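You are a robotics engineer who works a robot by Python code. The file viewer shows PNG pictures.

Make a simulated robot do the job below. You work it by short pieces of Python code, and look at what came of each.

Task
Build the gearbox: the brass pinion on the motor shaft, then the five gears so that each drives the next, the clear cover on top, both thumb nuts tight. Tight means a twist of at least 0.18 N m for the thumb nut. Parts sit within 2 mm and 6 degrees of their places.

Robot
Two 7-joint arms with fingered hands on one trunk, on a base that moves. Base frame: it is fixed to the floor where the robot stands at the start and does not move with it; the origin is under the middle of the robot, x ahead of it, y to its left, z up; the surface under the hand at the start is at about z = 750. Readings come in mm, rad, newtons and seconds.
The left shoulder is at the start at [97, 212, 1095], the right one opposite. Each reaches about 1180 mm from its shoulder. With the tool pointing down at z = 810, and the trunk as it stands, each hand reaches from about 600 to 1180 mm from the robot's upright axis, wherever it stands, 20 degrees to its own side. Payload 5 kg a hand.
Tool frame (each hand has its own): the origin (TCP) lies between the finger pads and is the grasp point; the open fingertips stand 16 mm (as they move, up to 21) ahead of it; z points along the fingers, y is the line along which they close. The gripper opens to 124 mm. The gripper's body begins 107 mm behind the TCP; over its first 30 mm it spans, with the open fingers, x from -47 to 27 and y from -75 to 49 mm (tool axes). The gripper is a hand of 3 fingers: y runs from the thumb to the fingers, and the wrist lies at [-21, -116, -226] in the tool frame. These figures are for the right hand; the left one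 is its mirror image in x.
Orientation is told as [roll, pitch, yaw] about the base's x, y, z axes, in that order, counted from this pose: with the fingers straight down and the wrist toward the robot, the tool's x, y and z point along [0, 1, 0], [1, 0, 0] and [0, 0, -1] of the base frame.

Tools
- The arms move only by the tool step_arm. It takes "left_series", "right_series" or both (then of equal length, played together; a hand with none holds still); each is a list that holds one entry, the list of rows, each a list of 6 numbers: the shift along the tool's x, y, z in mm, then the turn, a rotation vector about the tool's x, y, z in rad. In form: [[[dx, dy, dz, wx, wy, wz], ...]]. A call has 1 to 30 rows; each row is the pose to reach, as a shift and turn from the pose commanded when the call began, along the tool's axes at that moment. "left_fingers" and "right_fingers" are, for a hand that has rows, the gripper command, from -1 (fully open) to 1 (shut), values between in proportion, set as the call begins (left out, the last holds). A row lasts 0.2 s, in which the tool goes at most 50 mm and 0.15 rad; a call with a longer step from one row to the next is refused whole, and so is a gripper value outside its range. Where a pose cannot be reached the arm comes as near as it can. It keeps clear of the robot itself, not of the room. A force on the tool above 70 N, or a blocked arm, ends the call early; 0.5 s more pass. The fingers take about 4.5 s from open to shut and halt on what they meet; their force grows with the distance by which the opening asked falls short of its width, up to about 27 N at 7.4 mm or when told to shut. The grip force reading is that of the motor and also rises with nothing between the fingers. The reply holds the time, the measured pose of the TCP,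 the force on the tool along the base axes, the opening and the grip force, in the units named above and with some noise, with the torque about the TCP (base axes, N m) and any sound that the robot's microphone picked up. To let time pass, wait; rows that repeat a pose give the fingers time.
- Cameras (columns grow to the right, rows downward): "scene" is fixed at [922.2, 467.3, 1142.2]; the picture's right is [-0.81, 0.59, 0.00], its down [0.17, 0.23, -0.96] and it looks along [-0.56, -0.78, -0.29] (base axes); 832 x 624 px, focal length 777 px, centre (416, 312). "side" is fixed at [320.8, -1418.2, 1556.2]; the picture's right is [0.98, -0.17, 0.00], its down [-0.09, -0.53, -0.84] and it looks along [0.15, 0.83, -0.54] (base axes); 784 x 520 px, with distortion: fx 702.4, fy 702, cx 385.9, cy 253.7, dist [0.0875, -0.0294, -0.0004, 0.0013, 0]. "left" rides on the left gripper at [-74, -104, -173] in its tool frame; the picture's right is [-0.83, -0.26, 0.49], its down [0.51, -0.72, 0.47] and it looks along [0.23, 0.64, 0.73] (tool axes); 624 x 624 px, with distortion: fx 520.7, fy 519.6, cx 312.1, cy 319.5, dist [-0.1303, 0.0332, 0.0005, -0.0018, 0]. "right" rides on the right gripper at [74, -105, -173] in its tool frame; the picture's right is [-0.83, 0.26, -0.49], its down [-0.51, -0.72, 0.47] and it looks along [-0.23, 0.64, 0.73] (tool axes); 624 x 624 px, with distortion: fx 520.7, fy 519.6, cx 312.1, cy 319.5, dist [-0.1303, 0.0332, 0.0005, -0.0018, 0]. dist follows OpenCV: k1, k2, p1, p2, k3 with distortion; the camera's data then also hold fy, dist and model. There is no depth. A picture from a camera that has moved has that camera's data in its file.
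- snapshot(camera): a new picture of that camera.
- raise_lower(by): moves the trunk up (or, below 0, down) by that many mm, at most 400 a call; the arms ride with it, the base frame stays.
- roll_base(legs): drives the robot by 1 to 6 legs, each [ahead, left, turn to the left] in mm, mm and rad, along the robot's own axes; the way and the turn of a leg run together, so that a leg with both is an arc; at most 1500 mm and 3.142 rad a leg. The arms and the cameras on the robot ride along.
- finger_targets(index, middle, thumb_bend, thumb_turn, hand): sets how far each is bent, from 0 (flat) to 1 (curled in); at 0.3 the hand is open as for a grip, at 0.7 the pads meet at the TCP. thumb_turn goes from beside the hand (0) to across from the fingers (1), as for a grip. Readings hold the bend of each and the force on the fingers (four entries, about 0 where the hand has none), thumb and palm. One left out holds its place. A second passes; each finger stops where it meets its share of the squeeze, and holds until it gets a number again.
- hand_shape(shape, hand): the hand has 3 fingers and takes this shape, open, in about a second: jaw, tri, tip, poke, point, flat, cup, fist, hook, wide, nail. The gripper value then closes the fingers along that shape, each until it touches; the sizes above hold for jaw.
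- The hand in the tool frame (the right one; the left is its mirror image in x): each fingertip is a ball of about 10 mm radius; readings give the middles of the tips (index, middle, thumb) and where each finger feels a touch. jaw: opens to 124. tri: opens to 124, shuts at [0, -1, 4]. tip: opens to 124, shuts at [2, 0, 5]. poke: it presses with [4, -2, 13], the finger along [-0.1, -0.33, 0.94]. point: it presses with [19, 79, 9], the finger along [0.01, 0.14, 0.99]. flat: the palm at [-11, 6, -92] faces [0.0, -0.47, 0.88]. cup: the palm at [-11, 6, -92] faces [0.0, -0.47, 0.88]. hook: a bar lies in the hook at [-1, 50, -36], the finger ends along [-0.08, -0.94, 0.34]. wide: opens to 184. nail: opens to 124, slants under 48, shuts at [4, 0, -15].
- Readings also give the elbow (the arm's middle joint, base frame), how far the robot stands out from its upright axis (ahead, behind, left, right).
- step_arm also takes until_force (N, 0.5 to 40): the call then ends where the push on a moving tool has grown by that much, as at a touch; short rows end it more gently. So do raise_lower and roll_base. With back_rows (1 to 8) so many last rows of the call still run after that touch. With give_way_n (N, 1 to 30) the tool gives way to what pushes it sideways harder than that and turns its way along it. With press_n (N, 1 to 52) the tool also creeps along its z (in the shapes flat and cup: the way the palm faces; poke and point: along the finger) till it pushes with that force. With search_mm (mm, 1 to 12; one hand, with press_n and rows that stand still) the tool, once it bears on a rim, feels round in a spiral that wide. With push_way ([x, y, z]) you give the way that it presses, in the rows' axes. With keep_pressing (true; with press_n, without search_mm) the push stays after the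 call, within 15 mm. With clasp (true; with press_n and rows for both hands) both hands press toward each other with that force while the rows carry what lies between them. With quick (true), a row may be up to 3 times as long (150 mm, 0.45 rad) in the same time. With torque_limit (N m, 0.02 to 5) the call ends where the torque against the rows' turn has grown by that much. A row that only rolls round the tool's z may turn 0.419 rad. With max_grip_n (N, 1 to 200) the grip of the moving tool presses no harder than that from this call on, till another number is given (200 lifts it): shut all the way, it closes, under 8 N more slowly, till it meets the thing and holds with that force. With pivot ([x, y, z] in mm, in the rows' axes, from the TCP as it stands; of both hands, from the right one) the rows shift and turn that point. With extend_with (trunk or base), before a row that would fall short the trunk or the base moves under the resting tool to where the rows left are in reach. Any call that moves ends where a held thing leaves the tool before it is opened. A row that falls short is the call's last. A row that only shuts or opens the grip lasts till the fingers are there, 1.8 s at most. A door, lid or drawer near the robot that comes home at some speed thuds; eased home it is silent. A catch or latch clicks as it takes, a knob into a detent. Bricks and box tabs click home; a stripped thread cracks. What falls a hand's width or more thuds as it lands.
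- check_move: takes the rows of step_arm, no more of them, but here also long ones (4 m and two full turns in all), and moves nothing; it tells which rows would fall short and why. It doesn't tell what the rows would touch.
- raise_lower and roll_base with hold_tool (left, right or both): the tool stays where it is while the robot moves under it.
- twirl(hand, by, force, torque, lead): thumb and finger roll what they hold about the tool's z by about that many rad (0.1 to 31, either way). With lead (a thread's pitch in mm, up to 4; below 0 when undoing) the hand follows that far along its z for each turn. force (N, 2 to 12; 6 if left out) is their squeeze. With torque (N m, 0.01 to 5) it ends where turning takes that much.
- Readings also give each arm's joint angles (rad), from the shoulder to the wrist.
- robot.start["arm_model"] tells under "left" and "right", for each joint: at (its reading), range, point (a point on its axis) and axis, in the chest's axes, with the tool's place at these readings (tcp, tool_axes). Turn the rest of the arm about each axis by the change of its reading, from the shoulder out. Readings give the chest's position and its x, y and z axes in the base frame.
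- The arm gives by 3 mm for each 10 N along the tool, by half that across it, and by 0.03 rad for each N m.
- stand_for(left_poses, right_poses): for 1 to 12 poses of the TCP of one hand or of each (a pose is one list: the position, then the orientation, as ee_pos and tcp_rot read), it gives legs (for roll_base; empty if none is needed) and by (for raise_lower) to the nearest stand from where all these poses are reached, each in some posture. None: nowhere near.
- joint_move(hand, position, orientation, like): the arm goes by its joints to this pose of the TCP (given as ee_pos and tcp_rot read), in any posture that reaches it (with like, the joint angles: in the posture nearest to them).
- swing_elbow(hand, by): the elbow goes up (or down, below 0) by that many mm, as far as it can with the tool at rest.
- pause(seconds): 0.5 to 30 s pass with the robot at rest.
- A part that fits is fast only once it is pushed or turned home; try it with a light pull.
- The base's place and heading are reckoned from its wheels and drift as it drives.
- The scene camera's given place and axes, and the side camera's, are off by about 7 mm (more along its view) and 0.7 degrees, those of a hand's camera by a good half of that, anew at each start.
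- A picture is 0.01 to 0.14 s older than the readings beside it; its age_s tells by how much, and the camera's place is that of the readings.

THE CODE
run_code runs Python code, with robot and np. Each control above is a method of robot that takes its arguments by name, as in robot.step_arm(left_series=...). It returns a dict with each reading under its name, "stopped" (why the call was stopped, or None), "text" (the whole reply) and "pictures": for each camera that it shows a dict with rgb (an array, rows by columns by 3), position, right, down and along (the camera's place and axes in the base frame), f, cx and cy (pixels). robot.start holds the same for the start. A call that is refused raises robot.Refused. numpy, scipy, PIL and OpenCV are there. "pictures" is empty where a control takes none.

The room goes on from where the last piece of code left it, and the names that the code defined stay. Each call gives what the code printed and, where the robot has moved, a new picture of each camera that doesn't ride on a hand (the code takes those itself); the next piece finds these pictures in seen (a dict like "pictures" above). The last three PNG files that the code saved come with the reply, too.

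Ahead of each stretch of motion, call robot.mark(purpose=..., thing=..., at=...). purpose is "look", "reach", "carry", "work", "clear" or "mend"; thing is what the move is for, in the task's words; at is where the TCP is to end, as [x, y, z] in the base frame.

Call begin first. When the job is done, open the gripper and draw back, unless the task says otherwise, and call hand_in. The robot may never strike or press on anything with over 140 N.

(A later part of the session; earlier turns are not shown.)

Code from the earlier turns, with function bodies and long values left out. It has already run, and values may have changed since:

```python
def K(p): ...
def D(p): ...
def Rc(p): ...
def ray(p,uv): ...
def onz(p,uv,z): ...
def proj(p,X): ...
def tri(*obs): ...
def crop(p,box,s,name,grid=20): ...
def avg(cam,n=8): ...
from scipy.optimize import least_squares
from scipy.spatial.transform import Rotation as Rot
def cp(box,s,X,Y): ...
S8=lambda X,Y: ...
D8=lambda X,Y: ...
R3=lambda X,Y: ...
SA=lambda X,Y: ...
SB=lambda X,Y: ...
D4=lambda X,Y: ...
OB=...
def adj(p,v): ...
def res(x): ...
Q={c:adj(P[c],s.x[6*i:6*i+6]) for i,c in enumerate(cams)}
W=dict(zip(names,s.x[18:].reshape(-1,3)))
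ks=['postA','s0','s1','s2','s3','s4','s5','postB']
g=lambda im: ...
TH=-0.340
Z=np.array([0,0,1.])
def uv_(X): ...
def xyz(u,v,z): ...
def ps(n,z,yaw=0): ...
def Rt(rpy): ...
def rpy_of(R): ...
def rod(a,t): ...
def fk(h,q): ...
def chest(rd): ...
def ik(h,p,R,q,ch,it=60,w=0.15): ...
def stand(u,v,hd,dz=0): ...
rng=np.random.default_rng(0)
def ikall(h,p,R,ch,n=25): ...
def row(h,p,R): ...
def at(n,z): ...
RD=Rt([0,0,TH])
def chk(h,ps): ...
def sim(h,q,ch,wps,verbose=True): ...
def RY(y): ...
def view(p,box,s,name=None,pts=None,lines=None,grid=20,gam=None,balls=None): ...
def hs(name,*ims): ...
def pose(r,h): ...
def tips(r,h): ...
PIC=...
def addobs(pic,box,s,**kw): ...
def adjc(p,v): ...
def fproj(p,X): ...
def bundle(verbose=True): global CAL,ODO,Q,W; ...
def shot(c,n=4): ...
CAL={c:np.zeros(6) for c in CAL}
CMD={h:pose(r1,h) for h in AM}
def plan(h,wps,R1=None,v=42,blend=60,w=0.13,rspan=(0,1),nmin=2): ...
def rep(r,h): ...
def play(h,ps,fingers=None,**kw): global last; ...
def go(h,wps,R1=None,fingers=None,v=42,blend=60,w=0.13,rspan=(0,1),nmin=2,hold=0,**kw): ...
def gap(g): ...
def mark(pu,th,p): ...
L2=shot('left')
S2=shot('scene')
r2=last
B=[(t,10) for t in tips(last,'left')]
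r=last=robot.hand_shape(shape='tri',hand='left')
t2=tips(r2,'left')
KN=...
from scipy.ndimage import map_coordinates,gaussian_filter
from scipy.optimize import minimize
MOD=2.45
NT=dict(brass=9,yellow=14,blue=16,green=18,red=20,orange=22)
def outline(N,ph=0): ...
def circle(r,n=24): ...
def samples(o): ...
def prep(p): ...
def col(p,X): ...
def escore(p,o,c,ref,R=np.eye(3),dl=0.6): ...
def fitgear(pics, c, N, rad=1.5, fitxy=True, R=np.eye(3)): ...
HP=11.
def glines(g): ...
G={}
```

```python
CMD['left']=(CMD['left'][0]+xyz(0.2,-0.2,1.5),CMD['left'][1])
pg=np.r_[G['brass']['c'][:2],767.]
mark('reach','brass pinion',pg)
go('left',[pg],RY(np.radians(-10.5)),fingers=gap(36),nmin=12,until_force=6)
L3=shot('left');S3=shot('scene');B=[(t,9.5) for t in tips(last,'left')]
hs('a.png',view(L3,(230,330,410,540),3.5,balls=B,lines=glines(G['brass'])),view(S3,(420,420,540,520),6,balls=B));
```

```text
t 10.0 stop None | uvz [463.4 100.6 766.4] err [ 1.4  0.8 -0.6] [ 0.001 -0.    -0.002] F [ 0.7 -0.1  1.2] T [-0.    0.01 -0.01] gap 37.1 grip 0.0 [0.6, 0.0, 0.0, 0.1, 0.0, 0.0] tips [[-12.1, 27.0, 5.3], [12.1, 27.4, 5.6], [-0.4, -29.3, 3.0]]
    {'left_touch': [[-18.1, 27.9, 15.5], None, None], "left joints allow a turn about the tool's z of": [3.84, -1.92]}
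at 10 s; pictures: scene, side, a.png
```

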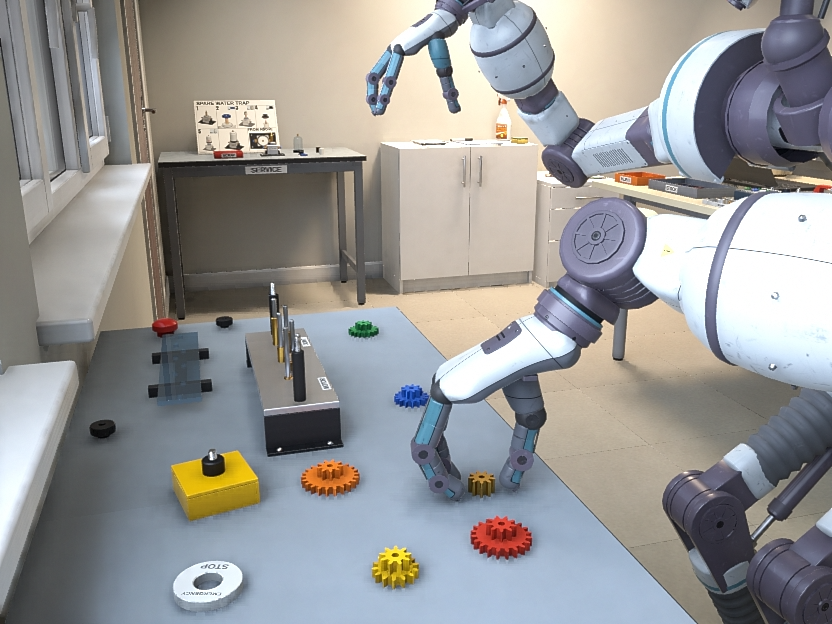

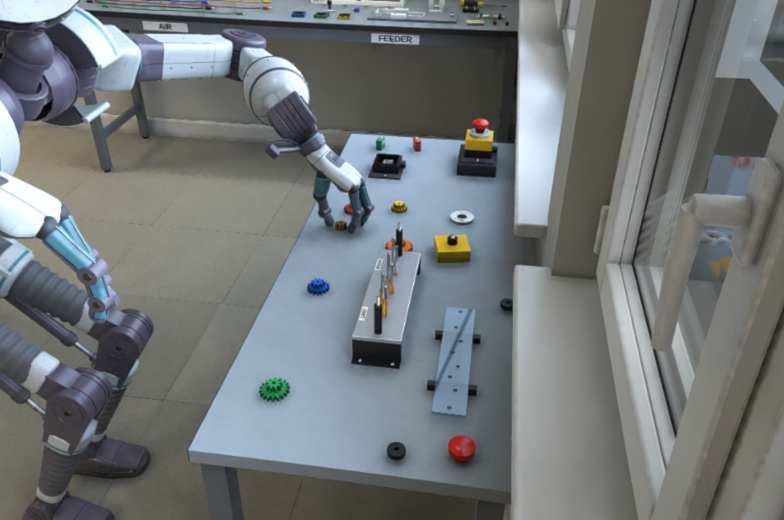

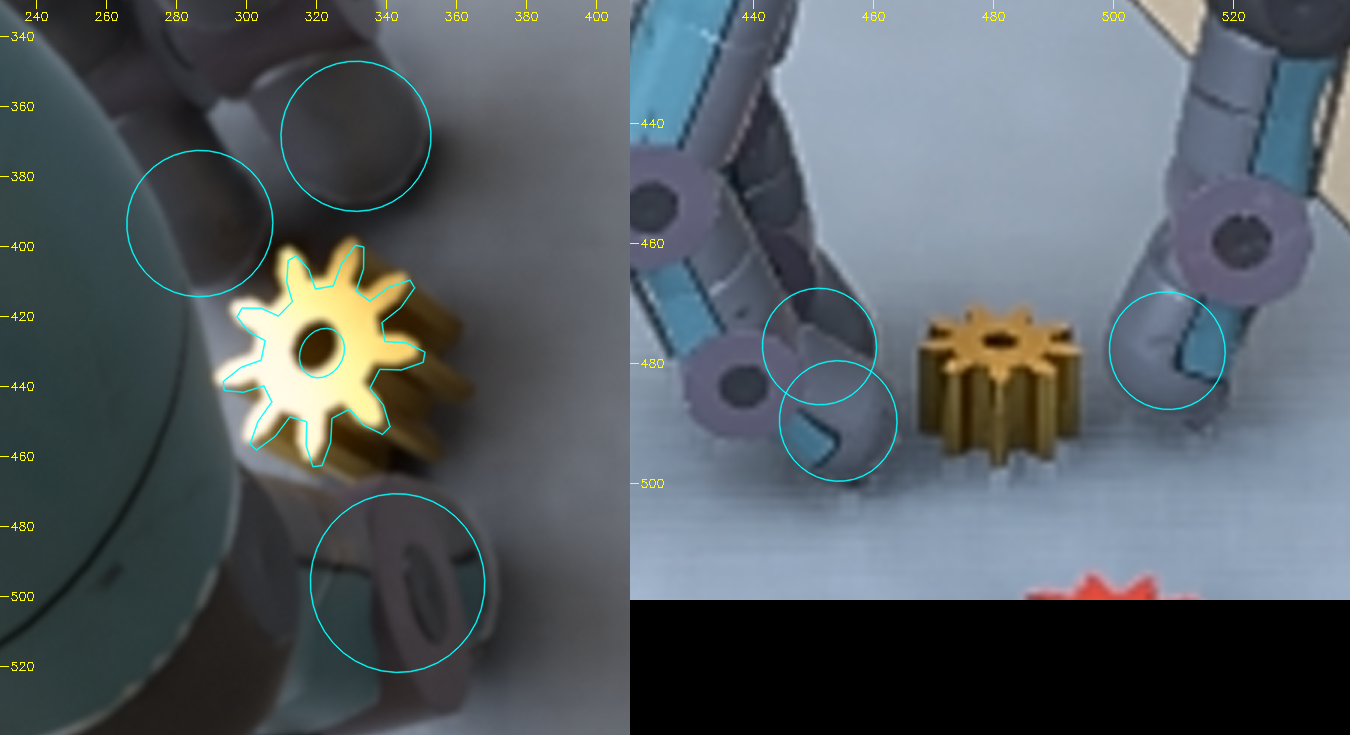

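```python
gb=fitgear([L3],G['brass']['c'],9);print(uv_(gb['c']))
p,R=CMD['left'];p=p+xyz(-0.4,0,0.7)
play('left',[(p,R)]*2,fingers=1,max_grip_n=16)
L4=shot('left');r4=last
g4=fitgear([L4],G['brass']['c'],9,rad=2.25);print(uv_(g4['c']),np.degrees(g4['ph']-TH)%40)
if last['left_finger_gap']>12:
    tgt=at('s0',864+17+6)
    mark('carry','brass pinion',at('s0',818))
    go('left',[at('brass',915),at('s0',915),tgt],RD,blend=70,rspan=(0.1,0.8))
    L5=shot('left');S5=shot('scene');D5=shot('side');r5=last
    B=[(t,9.5) for t in tips(last,'left')]
    hs('a.png',view(L4,(260,340,400,520),4,lines=glines(g4)),view(L5,(260,340,440,520),4,pts=[W['s0'],W['s1'],W['s2']]))
    view(L5,(0,0,624,624),1.5,'b.png',pts=[W[k] for k in ks],grid=50)
```

```text
[463.378 100.171 766.275]
t 11.9 stop None | uvz [462.  101.5 767.3] err [ 0.4  1.7 -0.4] [-0.003  0.003  0.001] F [-0.3 -0.4  0.7] T [-0.02 -0.02  0.03] gap 16.0 grip 12.1 [6.8, 4.1, 0.0, 0.1, 10.4, 0.0] tips [[-13.2, 14.8, 5.6], [12.6, 15.1, 3.9], [-0.2, -20.5, 3.1]]
    {'left_touch': [[-10.2, 8.2, 6.0], [6.4, 9.0, 3.3], [-0.9, -13.3, 2.6]], "left joints allow a turn about the tool's z of": [3.84, -1.92]}
[460.703  99.992 766.275] 25.59346173863472
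t 15.0 stop None | uvz [ 610.9 -106.5  884.4] err [ 0.7 -0.7 -2.6] [ 0.002 -0.003 -0.002] F [-0.2  0.2  0.4] T [-0.01  0.03  0.  ] gap 13.6 grip 11.6 [8.5, 1.8, 0.0, 0.1, 9.6, 0.0] tips [[-13.0, 15.9, 5.4], [12.3, 13.2, 5.2], [0.7, -19.6, 2.6]]
    {'left_touch': [[-12.0, 9.8, 5.6], [6.8, 8.2, 4.3], [-2.8, -12.3, 4.4]], "left joints allow a turn about the tool's z of": [3.84, -2.094]}
at 15 s; pictures: scene, side, a.png, b.png
```

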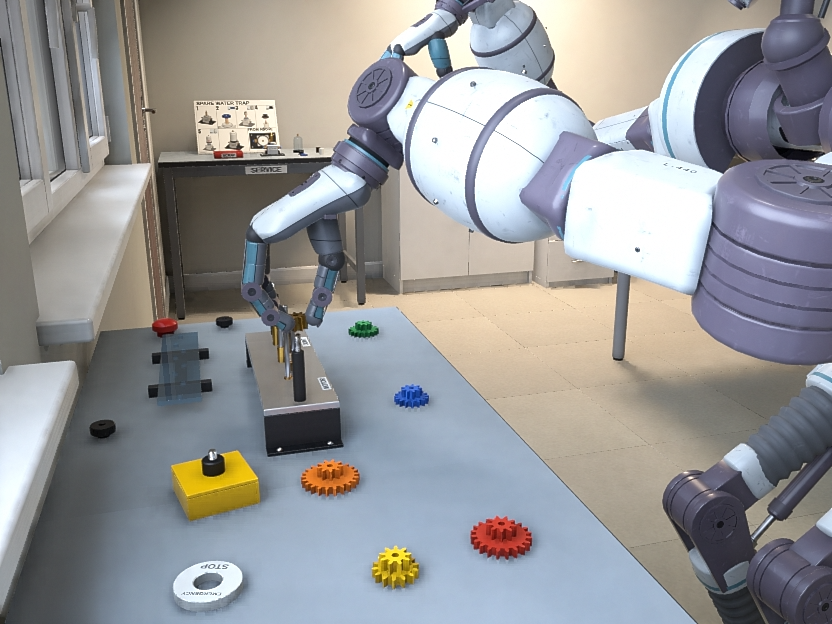

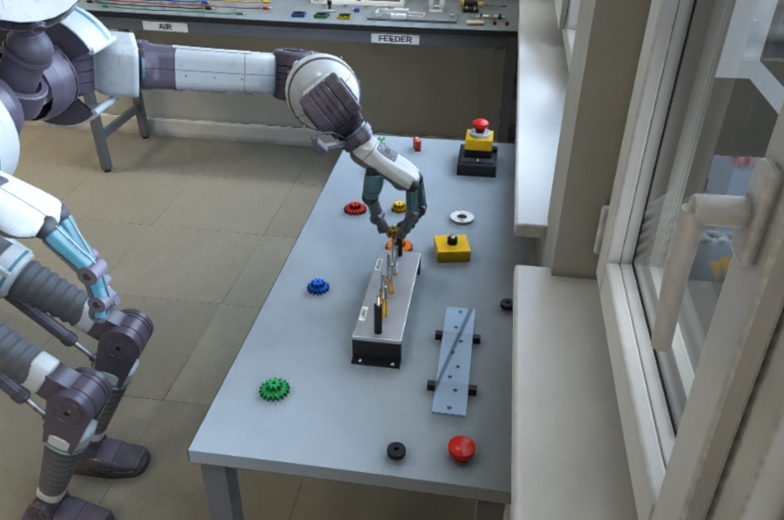

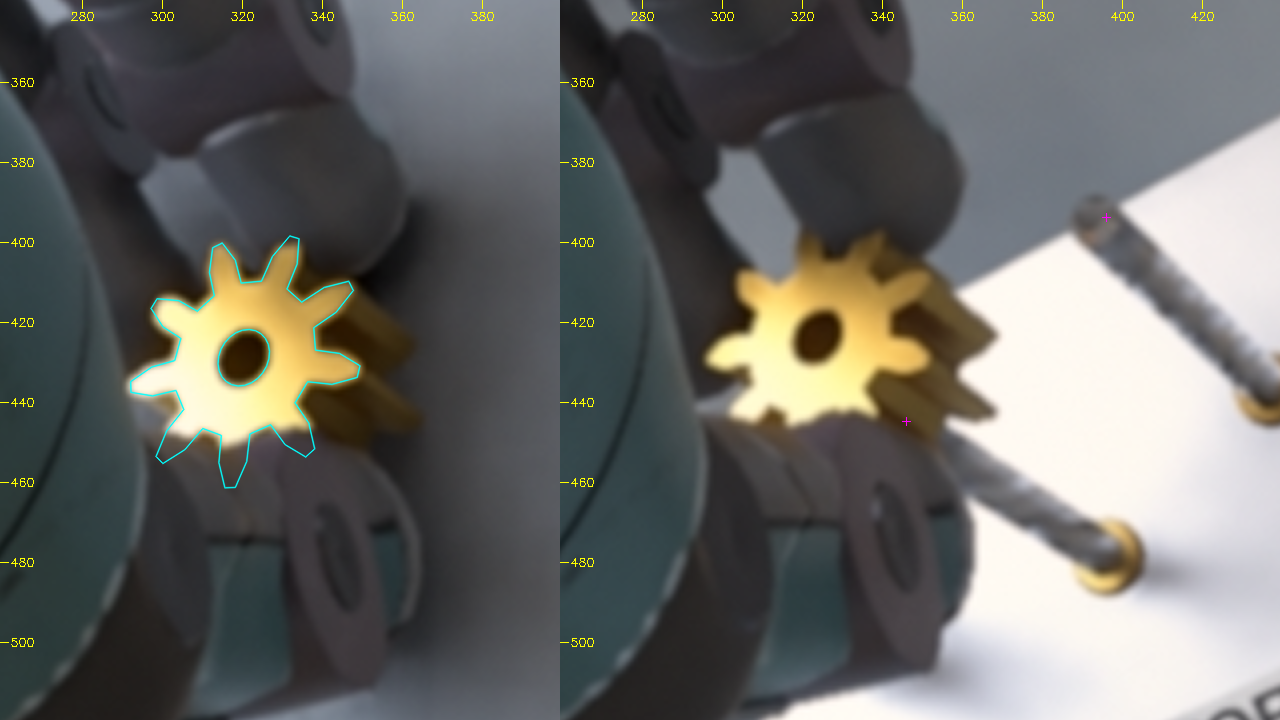

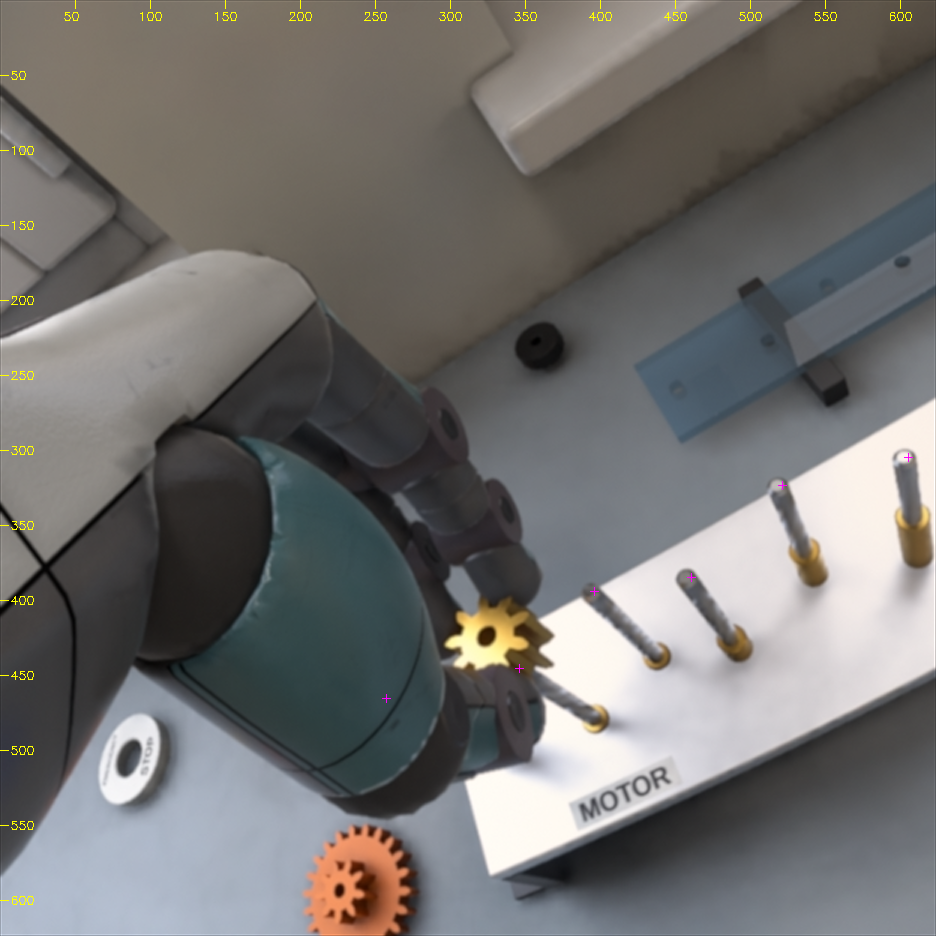

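```python
def fit6(pics,g,wts=None,prior=0.0):
    c=np.array(g['c']);R=g.get('R',np.eye(3));N=g['N'];wts=wts or [1]*len(pics)
    refs=[np.median(col(p,circle(5.5)@R.T+c),0) for p in pics]
    def mk(x): return dict(c=c+x[:3],R=Rot.from_rotvec(np.r_[x[3:5]/12,0]).as_matrix()@R,ph=g['ph']+x[5]/12,pw=None if N==9 else g['pw']+x[5]/12,N=N)
    def ed(p,o,cc,RR):
        X,n,l=samples(o);X=X@RR.T+cc;n=n@RR.T;return np.sum(l*np.minimum(np.linalg.norm(col(p,X-.5*n)-col(p,X+.5*n),axis=1),200))
    def sc(x):
        q=mk(x);s=0
        for p,w_ in zip(pics,wts):
            s+=w_*(ed(p,outline(9,q['ph']),q['c'],q['R'])+ed(p,circle(2.85),q['c'],q['R']))
            if N>9: s+=w_*ed(p,outline(N,q['pw']),q['c']-q['R'][:,2]*HP,q['R'])
        return -s+prior*x[2]**2
    best=None
    for k in range(8):
        x=rng.normal(size=6)*0.6*(k>0);o=minimize(sc,x,method='Nelder-Mead',options=dict(initial_simplex=x+np.vstack([np.zeros(6),0.7*np.eye(6)]),xatol=0.02,fatol=0.5,maxfev=700))
        if best is None or o.fun<best.fun: best=o
    return mk(best.x)
def gp(g): print('c',uv_(g['c']).round(2),'tilt deg (u,v)',np.degrees(uv_(g['R'][:,2])[:2]).round(1),'ph',round(np.degrees(g['ph']-TH)%40,1),'pw',g['pw'] is not None and round(np.degrees(g['pw']-TH)%(360/g['N']),1))
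c5=onz(L5,(323.7,423.5),pose(r5,'left')[0][2]-1)
g5=fitgear([L5],c5,9);gp(g5);g5=fit6([L5],g5,prior=60);gp(g5)
gp(fit6([L4],g4,prior=60))
ln=glines(g5)+[outline(9,g5['ph'])@g5['R'].T+g5['c']-16*g5['R'][:,2]]
hs('a.png',view(L5,(285,385,375,460),7,lines=ln,gam=0.7),view(S5,(270,295,325,345),12,gam=0.7,grid=10))
hs('b.png',view(S5,(270,295,325,345),12,gam=0.7,grid=10,lines=ln,pts=[W['s0']]),view(D5,(375,215,415,250),14,gam=0.7,grid=10,lines=ln[:1],pts=[W['s0']]))
view(L5,(370,280,624,500),5,'c.png',pts=[W[k] for k in ks]+[at(k,801) for k in ['s0','s1']]);
```

```text
c [ 613.46 -106.47  883.4 ] tilt deg (u,v) [0. 0.] ph 30.4 pw False
c [ 612.87 -106.77  884.13] tilt deg (u,v) [ 1.4 -2.1] ph 31.2 pw False
c [460.36  99.81 766.88] tilt deg (u,v) [-0.2 -2.2] ph 26.2 pw False
at 15 s; pictures: a.png, b.png, c.png
```

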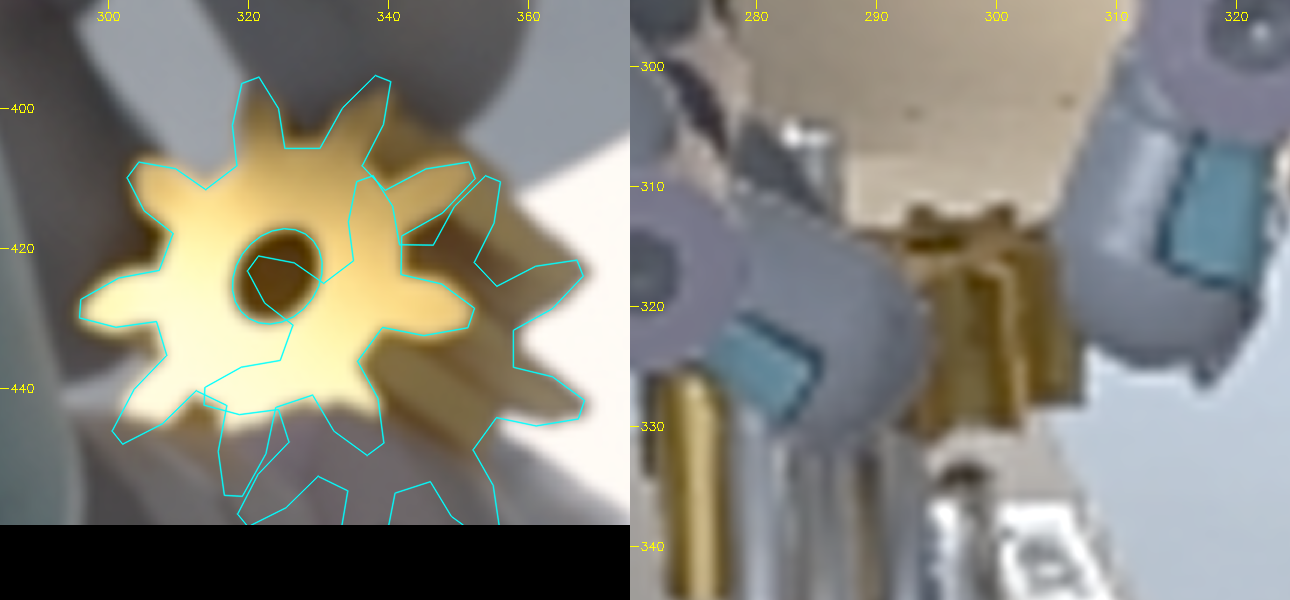

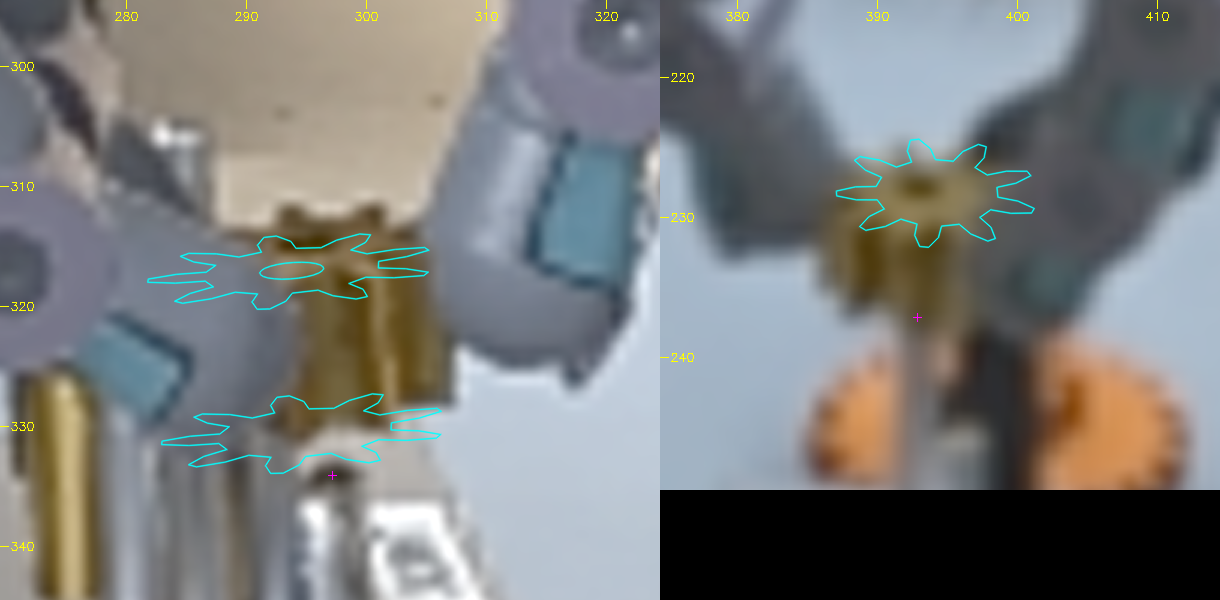

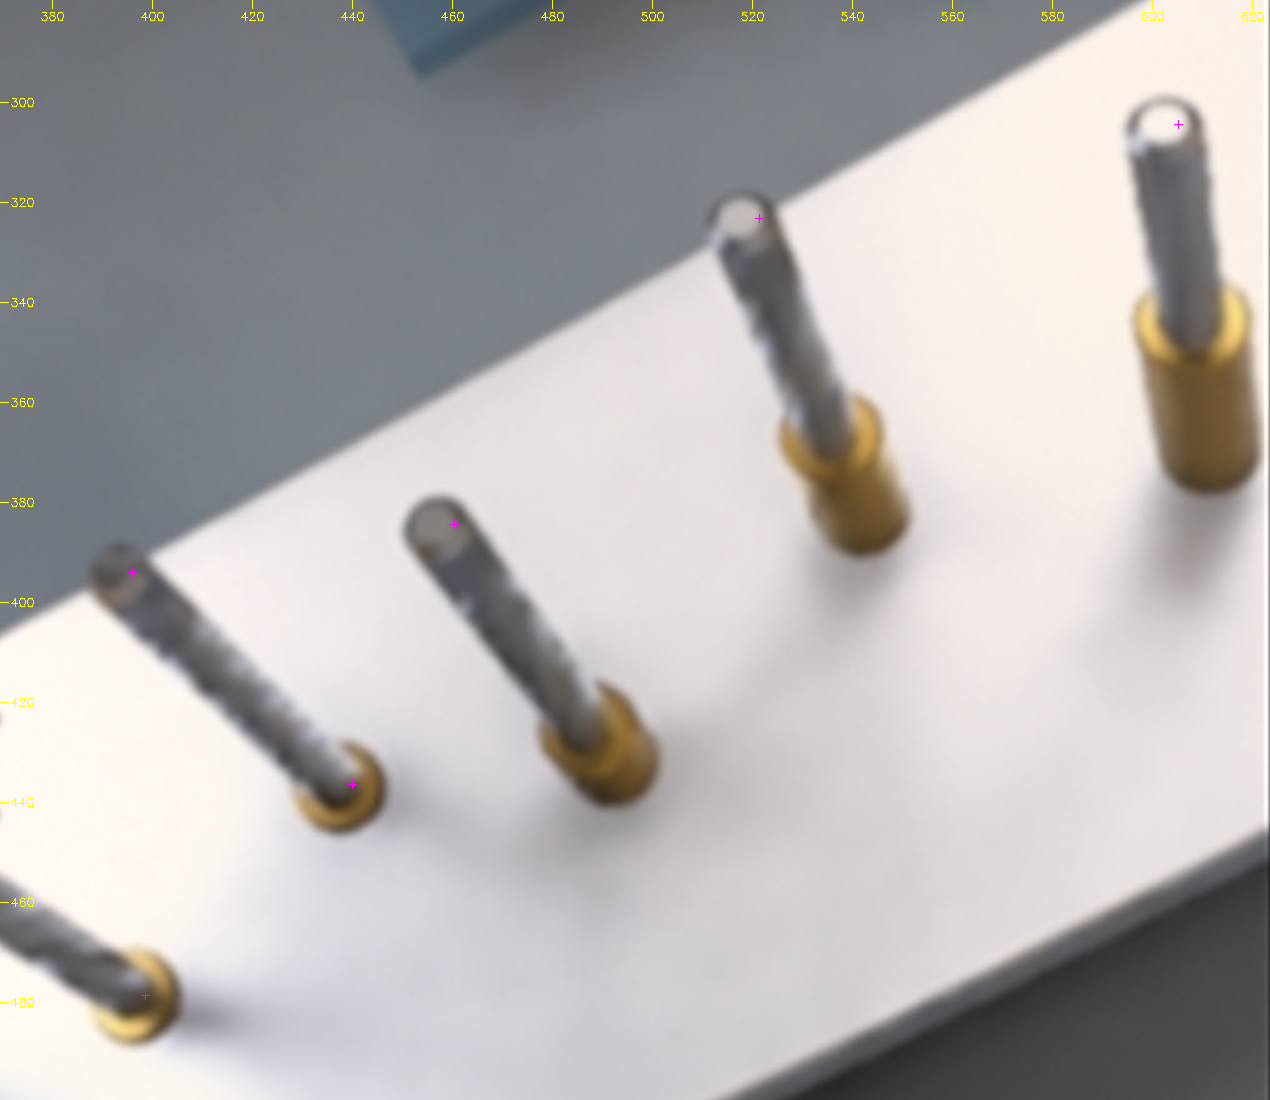

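```python
import inspect
SGP=[.8]*3+[.002]*3
def bundle(verbose=True):
    global Q,W,CAL,ODO
    cs=list(CAL);hp=[k for k in PIC if PIC[k][0] in('left','right')];names=[n for n in OB if len(OB[n])>1]
    def cams(x):
        cal={c:x[6*i:6*i+6] for i,c in enumerate(cs)};Qq={};Q0={}
        for k,(c,p,old) in PIC.items():
            q=adjc(p,cal[c]);Q0[k]=q
            if k in hp:
                i=hp.index(k);v=x[27+6*i:33+6*i];tcp=q['position']+210*q['along']+43*q['down']
                q=adj(q,np.r_[v[:3]+np.cross(v[3:],q['position']-tcp),v[3:]])
            if old: q=adj(q,np.r_[np.r_[x[24:26],0]+np.cross([0,0,x[26]],q['position']),0,0,x[26]])
            Qq[k]=q
        return cal,Qq,Q0
    n0=27+6*len(hp);x0=np.zeros(n0);x0[:24]=np.concatenate([CAL[c] for c in cs]);_,Qq,_=cams(x0)
    X0=np.array([tri(*[(Qq[c],uv) for c,uv in OB[n]])[0] for n in names])
    idx={k:[(i,uv) for i,n in enumerate(names) for c,uv in OB[n] if c==k] for k in PIC};idx={k:(np.array([a for a,b in v]),np.array([b for a,b in v])) for k,v in idx.items() if v}
    sg=np.r_[np.concatenate([[4.5*k]*3+[0.007*k]*3 for k in(1,1,.6,.6)]),3,3,0.004,np.tile(SGP,len(hp))]
    si=[names.index('s%d'%i) for i in range(6)];vi=[(names.index(n),names.index(n[:-2])) for n in names if n.endswith('_b')]
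    memo={}
    def res(x):
        key=x[:n0].tobytes()
        if memo.get('k')!=key: memo['k']=key;memo['v']=cams(x)
        cal,Qq,Q0=memo['v'];X=x[n0:].reshape(-1,3)
        r=[((fproj(Qq[k],X[i])-uv)/0.45).ravel() for k,(i,uv) in idx.items()]
        r+=[(fproj((Q0 if rd else Qq)[k],Xk)[0]-uv)/s_/1.5 for k,Xk,uv,s_,rd in KN]
        r+=[(X[si,2]-X[si,2].mean())/0.05]+[(X[a,:2]-X[b,:2])/0.05 for a,b in vi]
        return np.concatenate(r+[x[:n0]/sg])
    s=least_squares(res,np.r_[x0,X0.ravel()],loss='soft_l1',f_scale=2,x_scale=np.r_[sg,np.ones(X0.size)],max_nfev=30)
    CAL,Q,Q0=cams(s.x);ODO=s.x[24:27];W.update(dict(zip(names,s.x[n0:].reshape(-1,3))))
    if verbose:
        print('cost',round(s.cost,1),'odo',ODO);[print(c,CAL[c]) for c in cs]
        print('pose offs',{k:uv_(s.x[27+6*i:30+6*i]).round(1).tolist() for i,k in enumerate(hp)})
        print('big',[(n,c,(fproj(Q[c],W[n])[0]-uv).round(1).tolist()) for n in names for c,uv in OB[n] if abs(fproj(Q[c],W[n])[0]-uv).max()>0.9])
PIC['L5']=('left',L5['raw'],0);PIC['L3']=('left',L3['raw'],0)
addobs('L5',(370,280),5,s1=(117,570),s2=(434,524),s3=(740,217),s4=(1164,122),s0_b=(135,996),s1_b=(340,785),s3_b=(831,435),s4_b=(1192,321),cov_nA=(421,80))
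addobs('L1',(350,290),4,s0_b=(333,646),s1_b=(422,553))
addobs('scene',(235,275),8,s1_b=(424,821),s3_b=(364,579))
OB['brass'].append(('L3',tuple(proj(L3,gb['c']))))
OB['held5']=[('L5',(323.9,423.5)),('scene',cp((270,295),12,310,240)),('side',cp((375,215),14,918-660,188))]
go5=fitgear([L5],W['orange'],22);OB['orange'].append(('L5',tuple(proj(L5,go5['c']))))
OB['nut1'].append(('L5',cp((0,0),1.5,536,342)))
bundle()
for n in ks+['s0_b','s1_b','s3_b','held5','brass','blue','orange','nut1']: print(n,uv_(W[n]).round(1))
print(uv_(CMD['left'][0]))
```

```text
cost 41.3 odo [ 0.153 -0.821  0.   ]
scene [-2.769 -1.193  3.758  0.001 -0.004  0.004]
side [-1.393  1.691 -1.467 -0.002  0.007  0.005]
left [-3.387 -0.792 -1.095 -0.001 -0.009 -0.005]
right [-0.434  1.252  1.839 -0.008 -0.005 -0.002]
pose offs {'right': [0.0, -0.1, -0.2], 'L1': [0.1, 0.7, -0.2], 'R1': [0.0, 0.0, -0.0], 'L2': [0.5, -0.1, 0.8], 'L5': [-0.2, -0.5, 0.0], 'L3': [-0.4, -0.1, -0.3]}
big [('cov_nA', 'side', [-0.2, 2.0]), ('cov_fA', 'side', [0.1, 1.1]), ('cov_fA', 'L1', [-0.2, 1.2])]
postA [616.5 -65.  874.3]
s0 [ 610.5 -105.2  864.1]
s1 [ 621.1 -134.8  864.1]
s2 [ 610.3 -161.3  864.1]
s3 [ 621.5 -195.9  864.1]
s4 [ 609.9 -227.7  864.1]
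s5 [ 620.5 -264.7  864.1]
postB [ 616.  -311.1  874.6]
s0_b [ 610.5 -105.2  801.3]
s1_b [ 621.1 -134.8  801.7]
s3_b [ 621.5 -195.9  819.4]
held5 [ 611.1 -108.3  886.7]
brass [462.3  99.9 766.6]
blue [ 466.6 -136.5  769.8]
orange [602.7  38.3 769.4]
nut1 [ 833.9 -142.4  765.5]
[ 610.159 -105.744  887.   ]
at 15 s; pictures: none, as the robot has not moved
```

```python
p,R=CMD['left'];p1=p+xyz(-0.5,2.7,0)
ps_=[(p1-Z*d,R) for d in [1.5,3.5,5.5,7.5,10,14]+list(np.arange(19,65,5))+[67,68.5,70]]
play('left',ps_,until_force=7)
L6=shot('left');S6=shot('scene')
hs('a.png',view(L6,(230,300,450,520),3.5,pts=[W['s0'],W['s1'],W['s2']]),view(S6,(250,310,350,420),7));
```

```text
t 19.1 stop None | uvz [ 609.9 -103.1  818.6] err [ 0.2 -0.1  1.6] [ 0.001 -0.007  0.   ] F [ 2.2 -0.1  4.1] T [-0.03 -0.01  0.02] gap 14.1 grip 16.2 [14.1, 3.3, 0.1, 0.0, 15.6, 0.1] tips [[-13.0, 15.9, 4.9], [12.3, 13.2, 5.2], [0.6, -19.0, 3.2]]
    {'left_touch': [[-11.6, 10.1, 3.8], [9.2, 5.7, 4.5], [-1.8, -11.2, 2.5]], "left joints allow a turn about the tool's z of": [3.84, -1.92]}
at 19 s; pictures: scene, side, a.png
```

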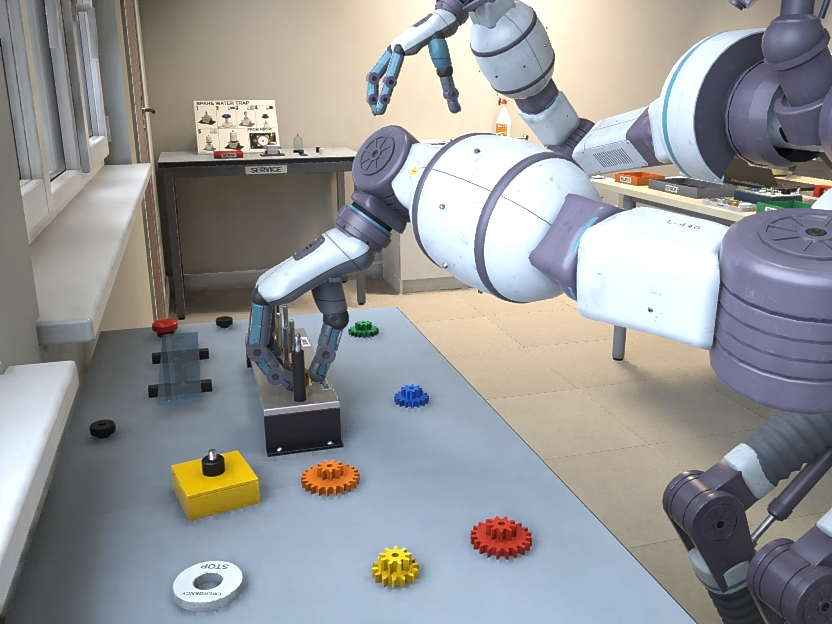

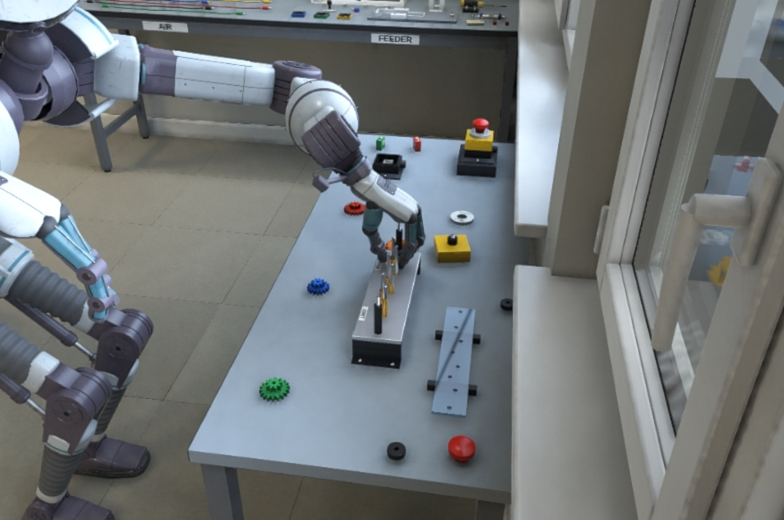

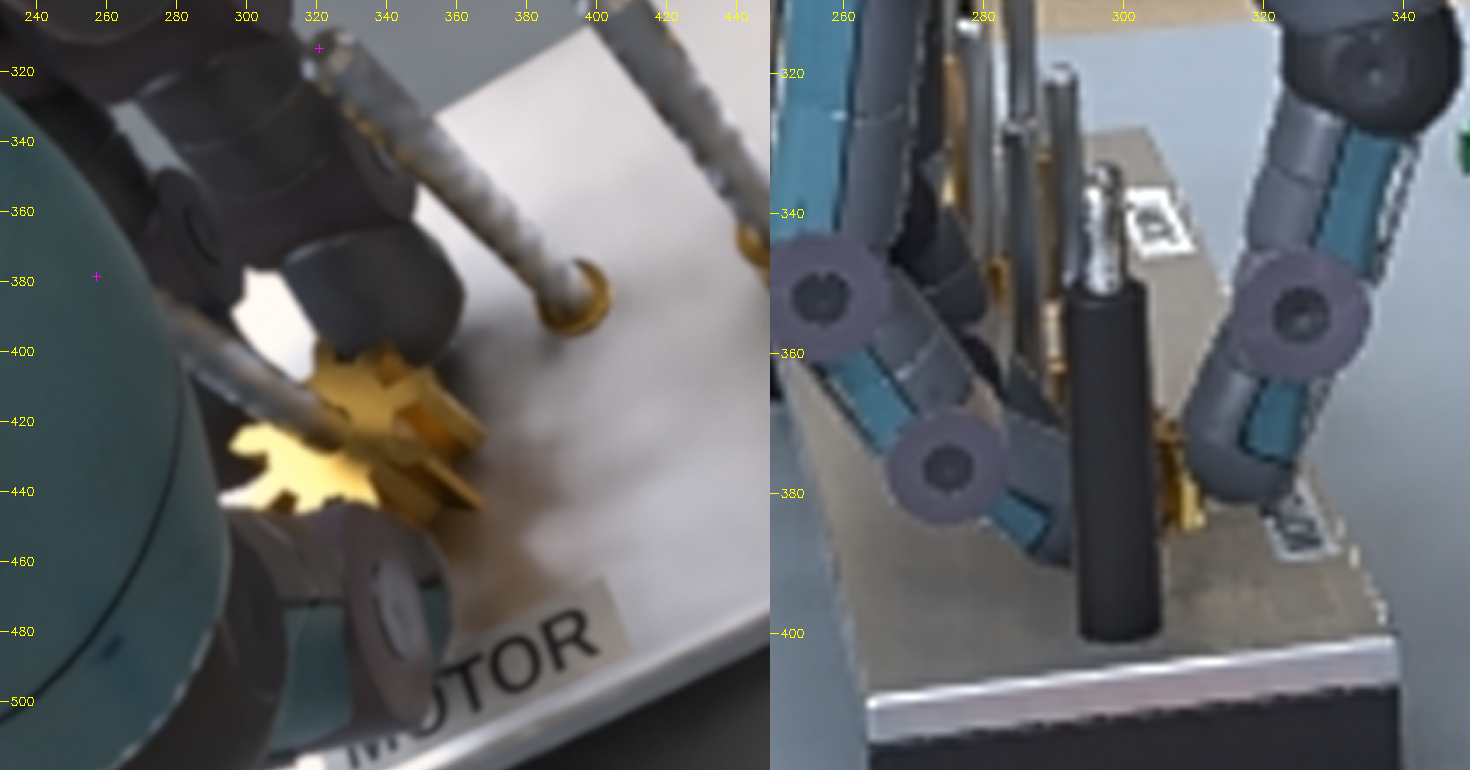

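```python
SP={'s0':801.4,'s1':801.4,'s2':810.4,'s3':819.4,'s4':828.4,'s5':837.4}
LOW=dict(SP)  # lowest visible height of each shaft
def shaft_edges(p):
    X=[];Nn=[]
    for k in SP:
        d=(W[k]-p['position'])*[1,1,0];d/=np.linalg.norm(d);a=np.cross(Z,d)
        for z in np.arange(LOW[k]+4,862.5,1.5):
            for sg in(1,-1): X.append(at(k,z)+a*sg*2.85);Nn.append(a*sg)
        for t in np.linspace(0.2,2.94,14):
            n=a*np.cos(t)+d*np.sin(t);X.append(at(k,W[k][2]-1.1)+2.85*n);Nn.append(n)
    return np.array(X),np.array(Nn)
def locate(p,h='left'):
    X,Nn=shaft_edges(p);uv=fproj(p,X);ux=uv[:,0] if h=='left' else 624-uv[:,0]
    ok=(uv.min(1)>4)&(uv.max(1)<619)&((ux>366)|(uv[:,1]<160)|((ux>215)&(uv[:,1]<ux-30)));X,Nn=X[ok],Nn[ok]
    def sc(t): return np.minimum(np.linalg.norm(col(p,X-t-.5*Nn)-col(p,X-t+.5*Nn),axis=1),150).sum()-25*t@t
    g=np.arange(-2,2.1,.5);t=max((a*p['right']+b*p['down'] for a in g for b in g),key=sc)
    t=minimize(lambda t:-sc(t),t,method='Nelder-Mead',options=dict(initial_simplex=t+np.vstack([np.zeros(3),0.4*np.eye(3)]),xatol=0.02)).x
    q=dict(p);q['position']=p['position']+t;q['t']=t;print('locate',ok.sum(),uv_(t).round(2));return q
def slines(): return [circle(2.85)+at(k,863) for k in SP]+[circle(5)+at(k,SP[k]) for k in SP]
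q=locate(dict(adjc(L5['raw'],CAL['left'])));print('vs bundle',uv_(onz(q,(323.9,423.5),886.7)),uv_(onz(Q['L5'],(323.9,423.5),886.7)))
LOW['s0']=818
q=locate(L6);g6=fitgear([q],at('s0',817.4),9);gp(g6);print(uv_(W['s0']))
view(q,(270,230,600,470),3.5,'a.png',lines=slines()+[outline(9,g6['ph'])+at('s0',817.4),outline(9,g6['ph'])+at('s0',801.4)]);
```

```text
locate 345 [-0.09 -0.58 -0.65]
vs bundle [ 610.754 -108.678  886.7  ] [ 611.089 -108.303  886.7  ]
locate 234 [ 0.97  0.5  -0.8 ]
c [ 610.65 -105.67  817.4 ] tilt deg (u,v) [0. 0.] ph 31.0 pw False
[ 610.453 -105.181  864.103]
at 19 s; pictures: a.png
```

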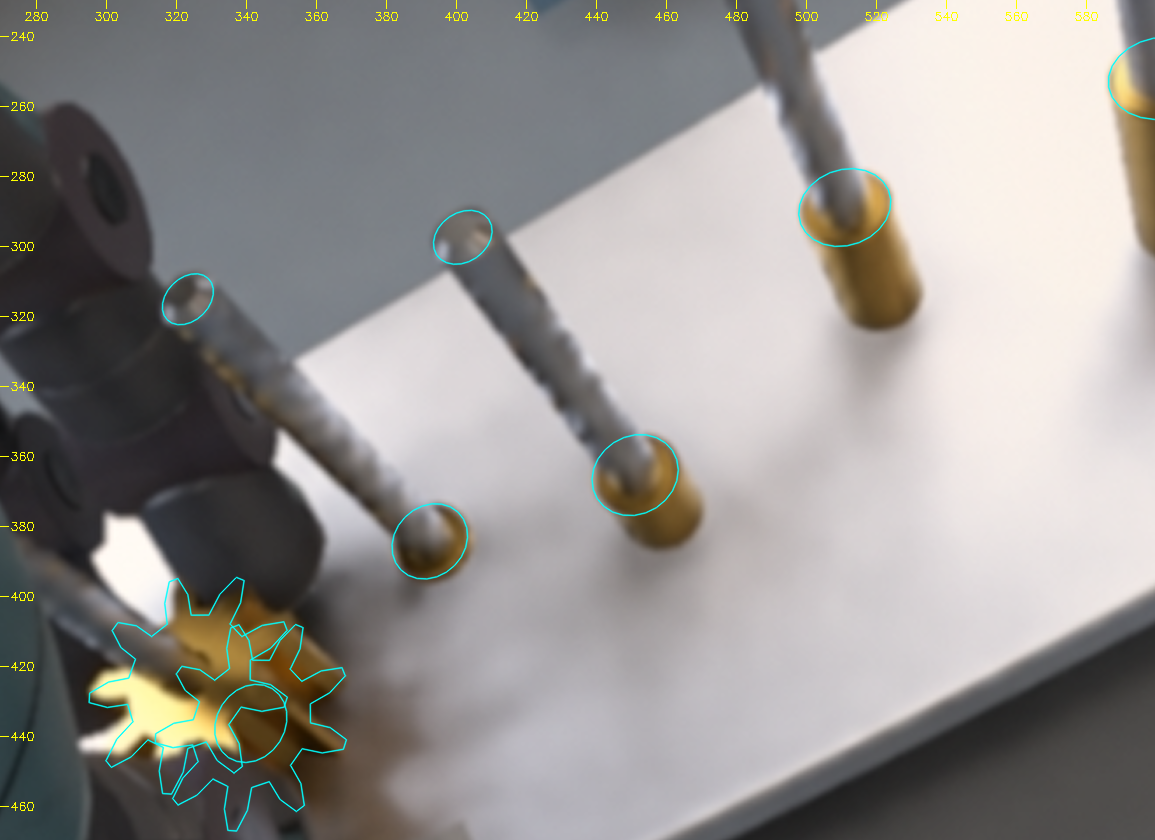

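```python
def RG(yd,pitch=-0.052): return Rt([0,pitch,TH+np.radians(yd)])
def wrap(a,m): return (a+m/2)%m-m/2
PLACED={}
def release(name,k,top):
    p,R=CMD['left'];mark('clear',name,p)
    play('left',[(p+Z*0.7,R)],fingers=gap(30))
    LOW[k]=top+1;q=locate(shot('left'));g=fitgear([q],at(k,top),NT[name.split()[0]],rad=0.75);gp(g);print('shaft',uv_(W[k]));PLACED[k]=g;return q,g
q,g=release('brass pinion','s0',817.4)
im1=view(q,(260,340,400,520),4,lines=glines(g))
G['blue']=fitgear([Q['L1']],W['blue'],16);gp(G['blue'])
yaw=wrap(np.degrees(G['blue']['ph']-TH)-20,40);print(yaw)
pg=at('blue',773.0);mark('reach','blue gear',pg)
p=CMD['left'][0]
go('left',[np.r_[p[:2],925],at('blue',890),pg],RG(yaw),blend=42,rspan=(0.25,0.8),hold=1)
L7=shot('left');S7=shot('scene');B=[(t,9.3) for t in tips(last,'left')]
g7=fitgear([L7],W['blue'],16);gp(g7)
hs('a.png',im1,view(L7,(250,340,410,520),4,lines=glines(g7)))
view(S7,(375,355,450,415),12,'b.png',balls=B,grid=10);
```

```text
t 21.1 stop None | uvz [ 609.7 -102.   818.5] err [0.1 1.  0.8] [ 0.001 -0.004  0.   ] F [-0.8 -0.5  0. ] T [-0.    0.01  0.01] gap 32.3 grip 0.0 [0.1, 0.1, 0.0, 0.0, 0.1, 0.0] tips [[-11.4, 25.4, 5.4], [12.8, 23.9, 4.5], [0.6, -26.9, 2.9]]
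    {"left joints allow a turn about the tool's z of": [3.84, -1.92]}
locate 233 [ 0.02  0.73 -0.74]
c [ 610.39 -105.39  817.4 ] tilt deg (u,v) [0. 0.] ph 31.5 pw False
shaft [ 610.453 -105.181  864.103]
c [ 466.71 -136.7   769.79] tilt deg (u,v) [0. 0.] ph 7.2 pw 9.7
-12.803464427887
t 23.7 stop None | uvz [ 468.  -138.3  773.7] err [ 1.4 -1.8  0.7] [-0.002 -0.004 -0.001] F [-0.9  0.5  0.3] T [0.01 0.   0.  ] gap 31.6 grip 0.0 [0.1, 0.1, 0.0, 0.1, 0.1, 0.0] tips [[-11.8, 24.2, 5.4], [11.1, 24.6, 5.4], [0.6, -26.9, 2.9]]
    {"left joints allow a turn about the tool's z of": [4.189, -1.571]}
c [ 466.23 -137.15  769.79] tilt deg (u,v) [0. 0.] ph 7.2 pw 10.7
at 24 s; pictures: scene, side, a.png, b.png
```

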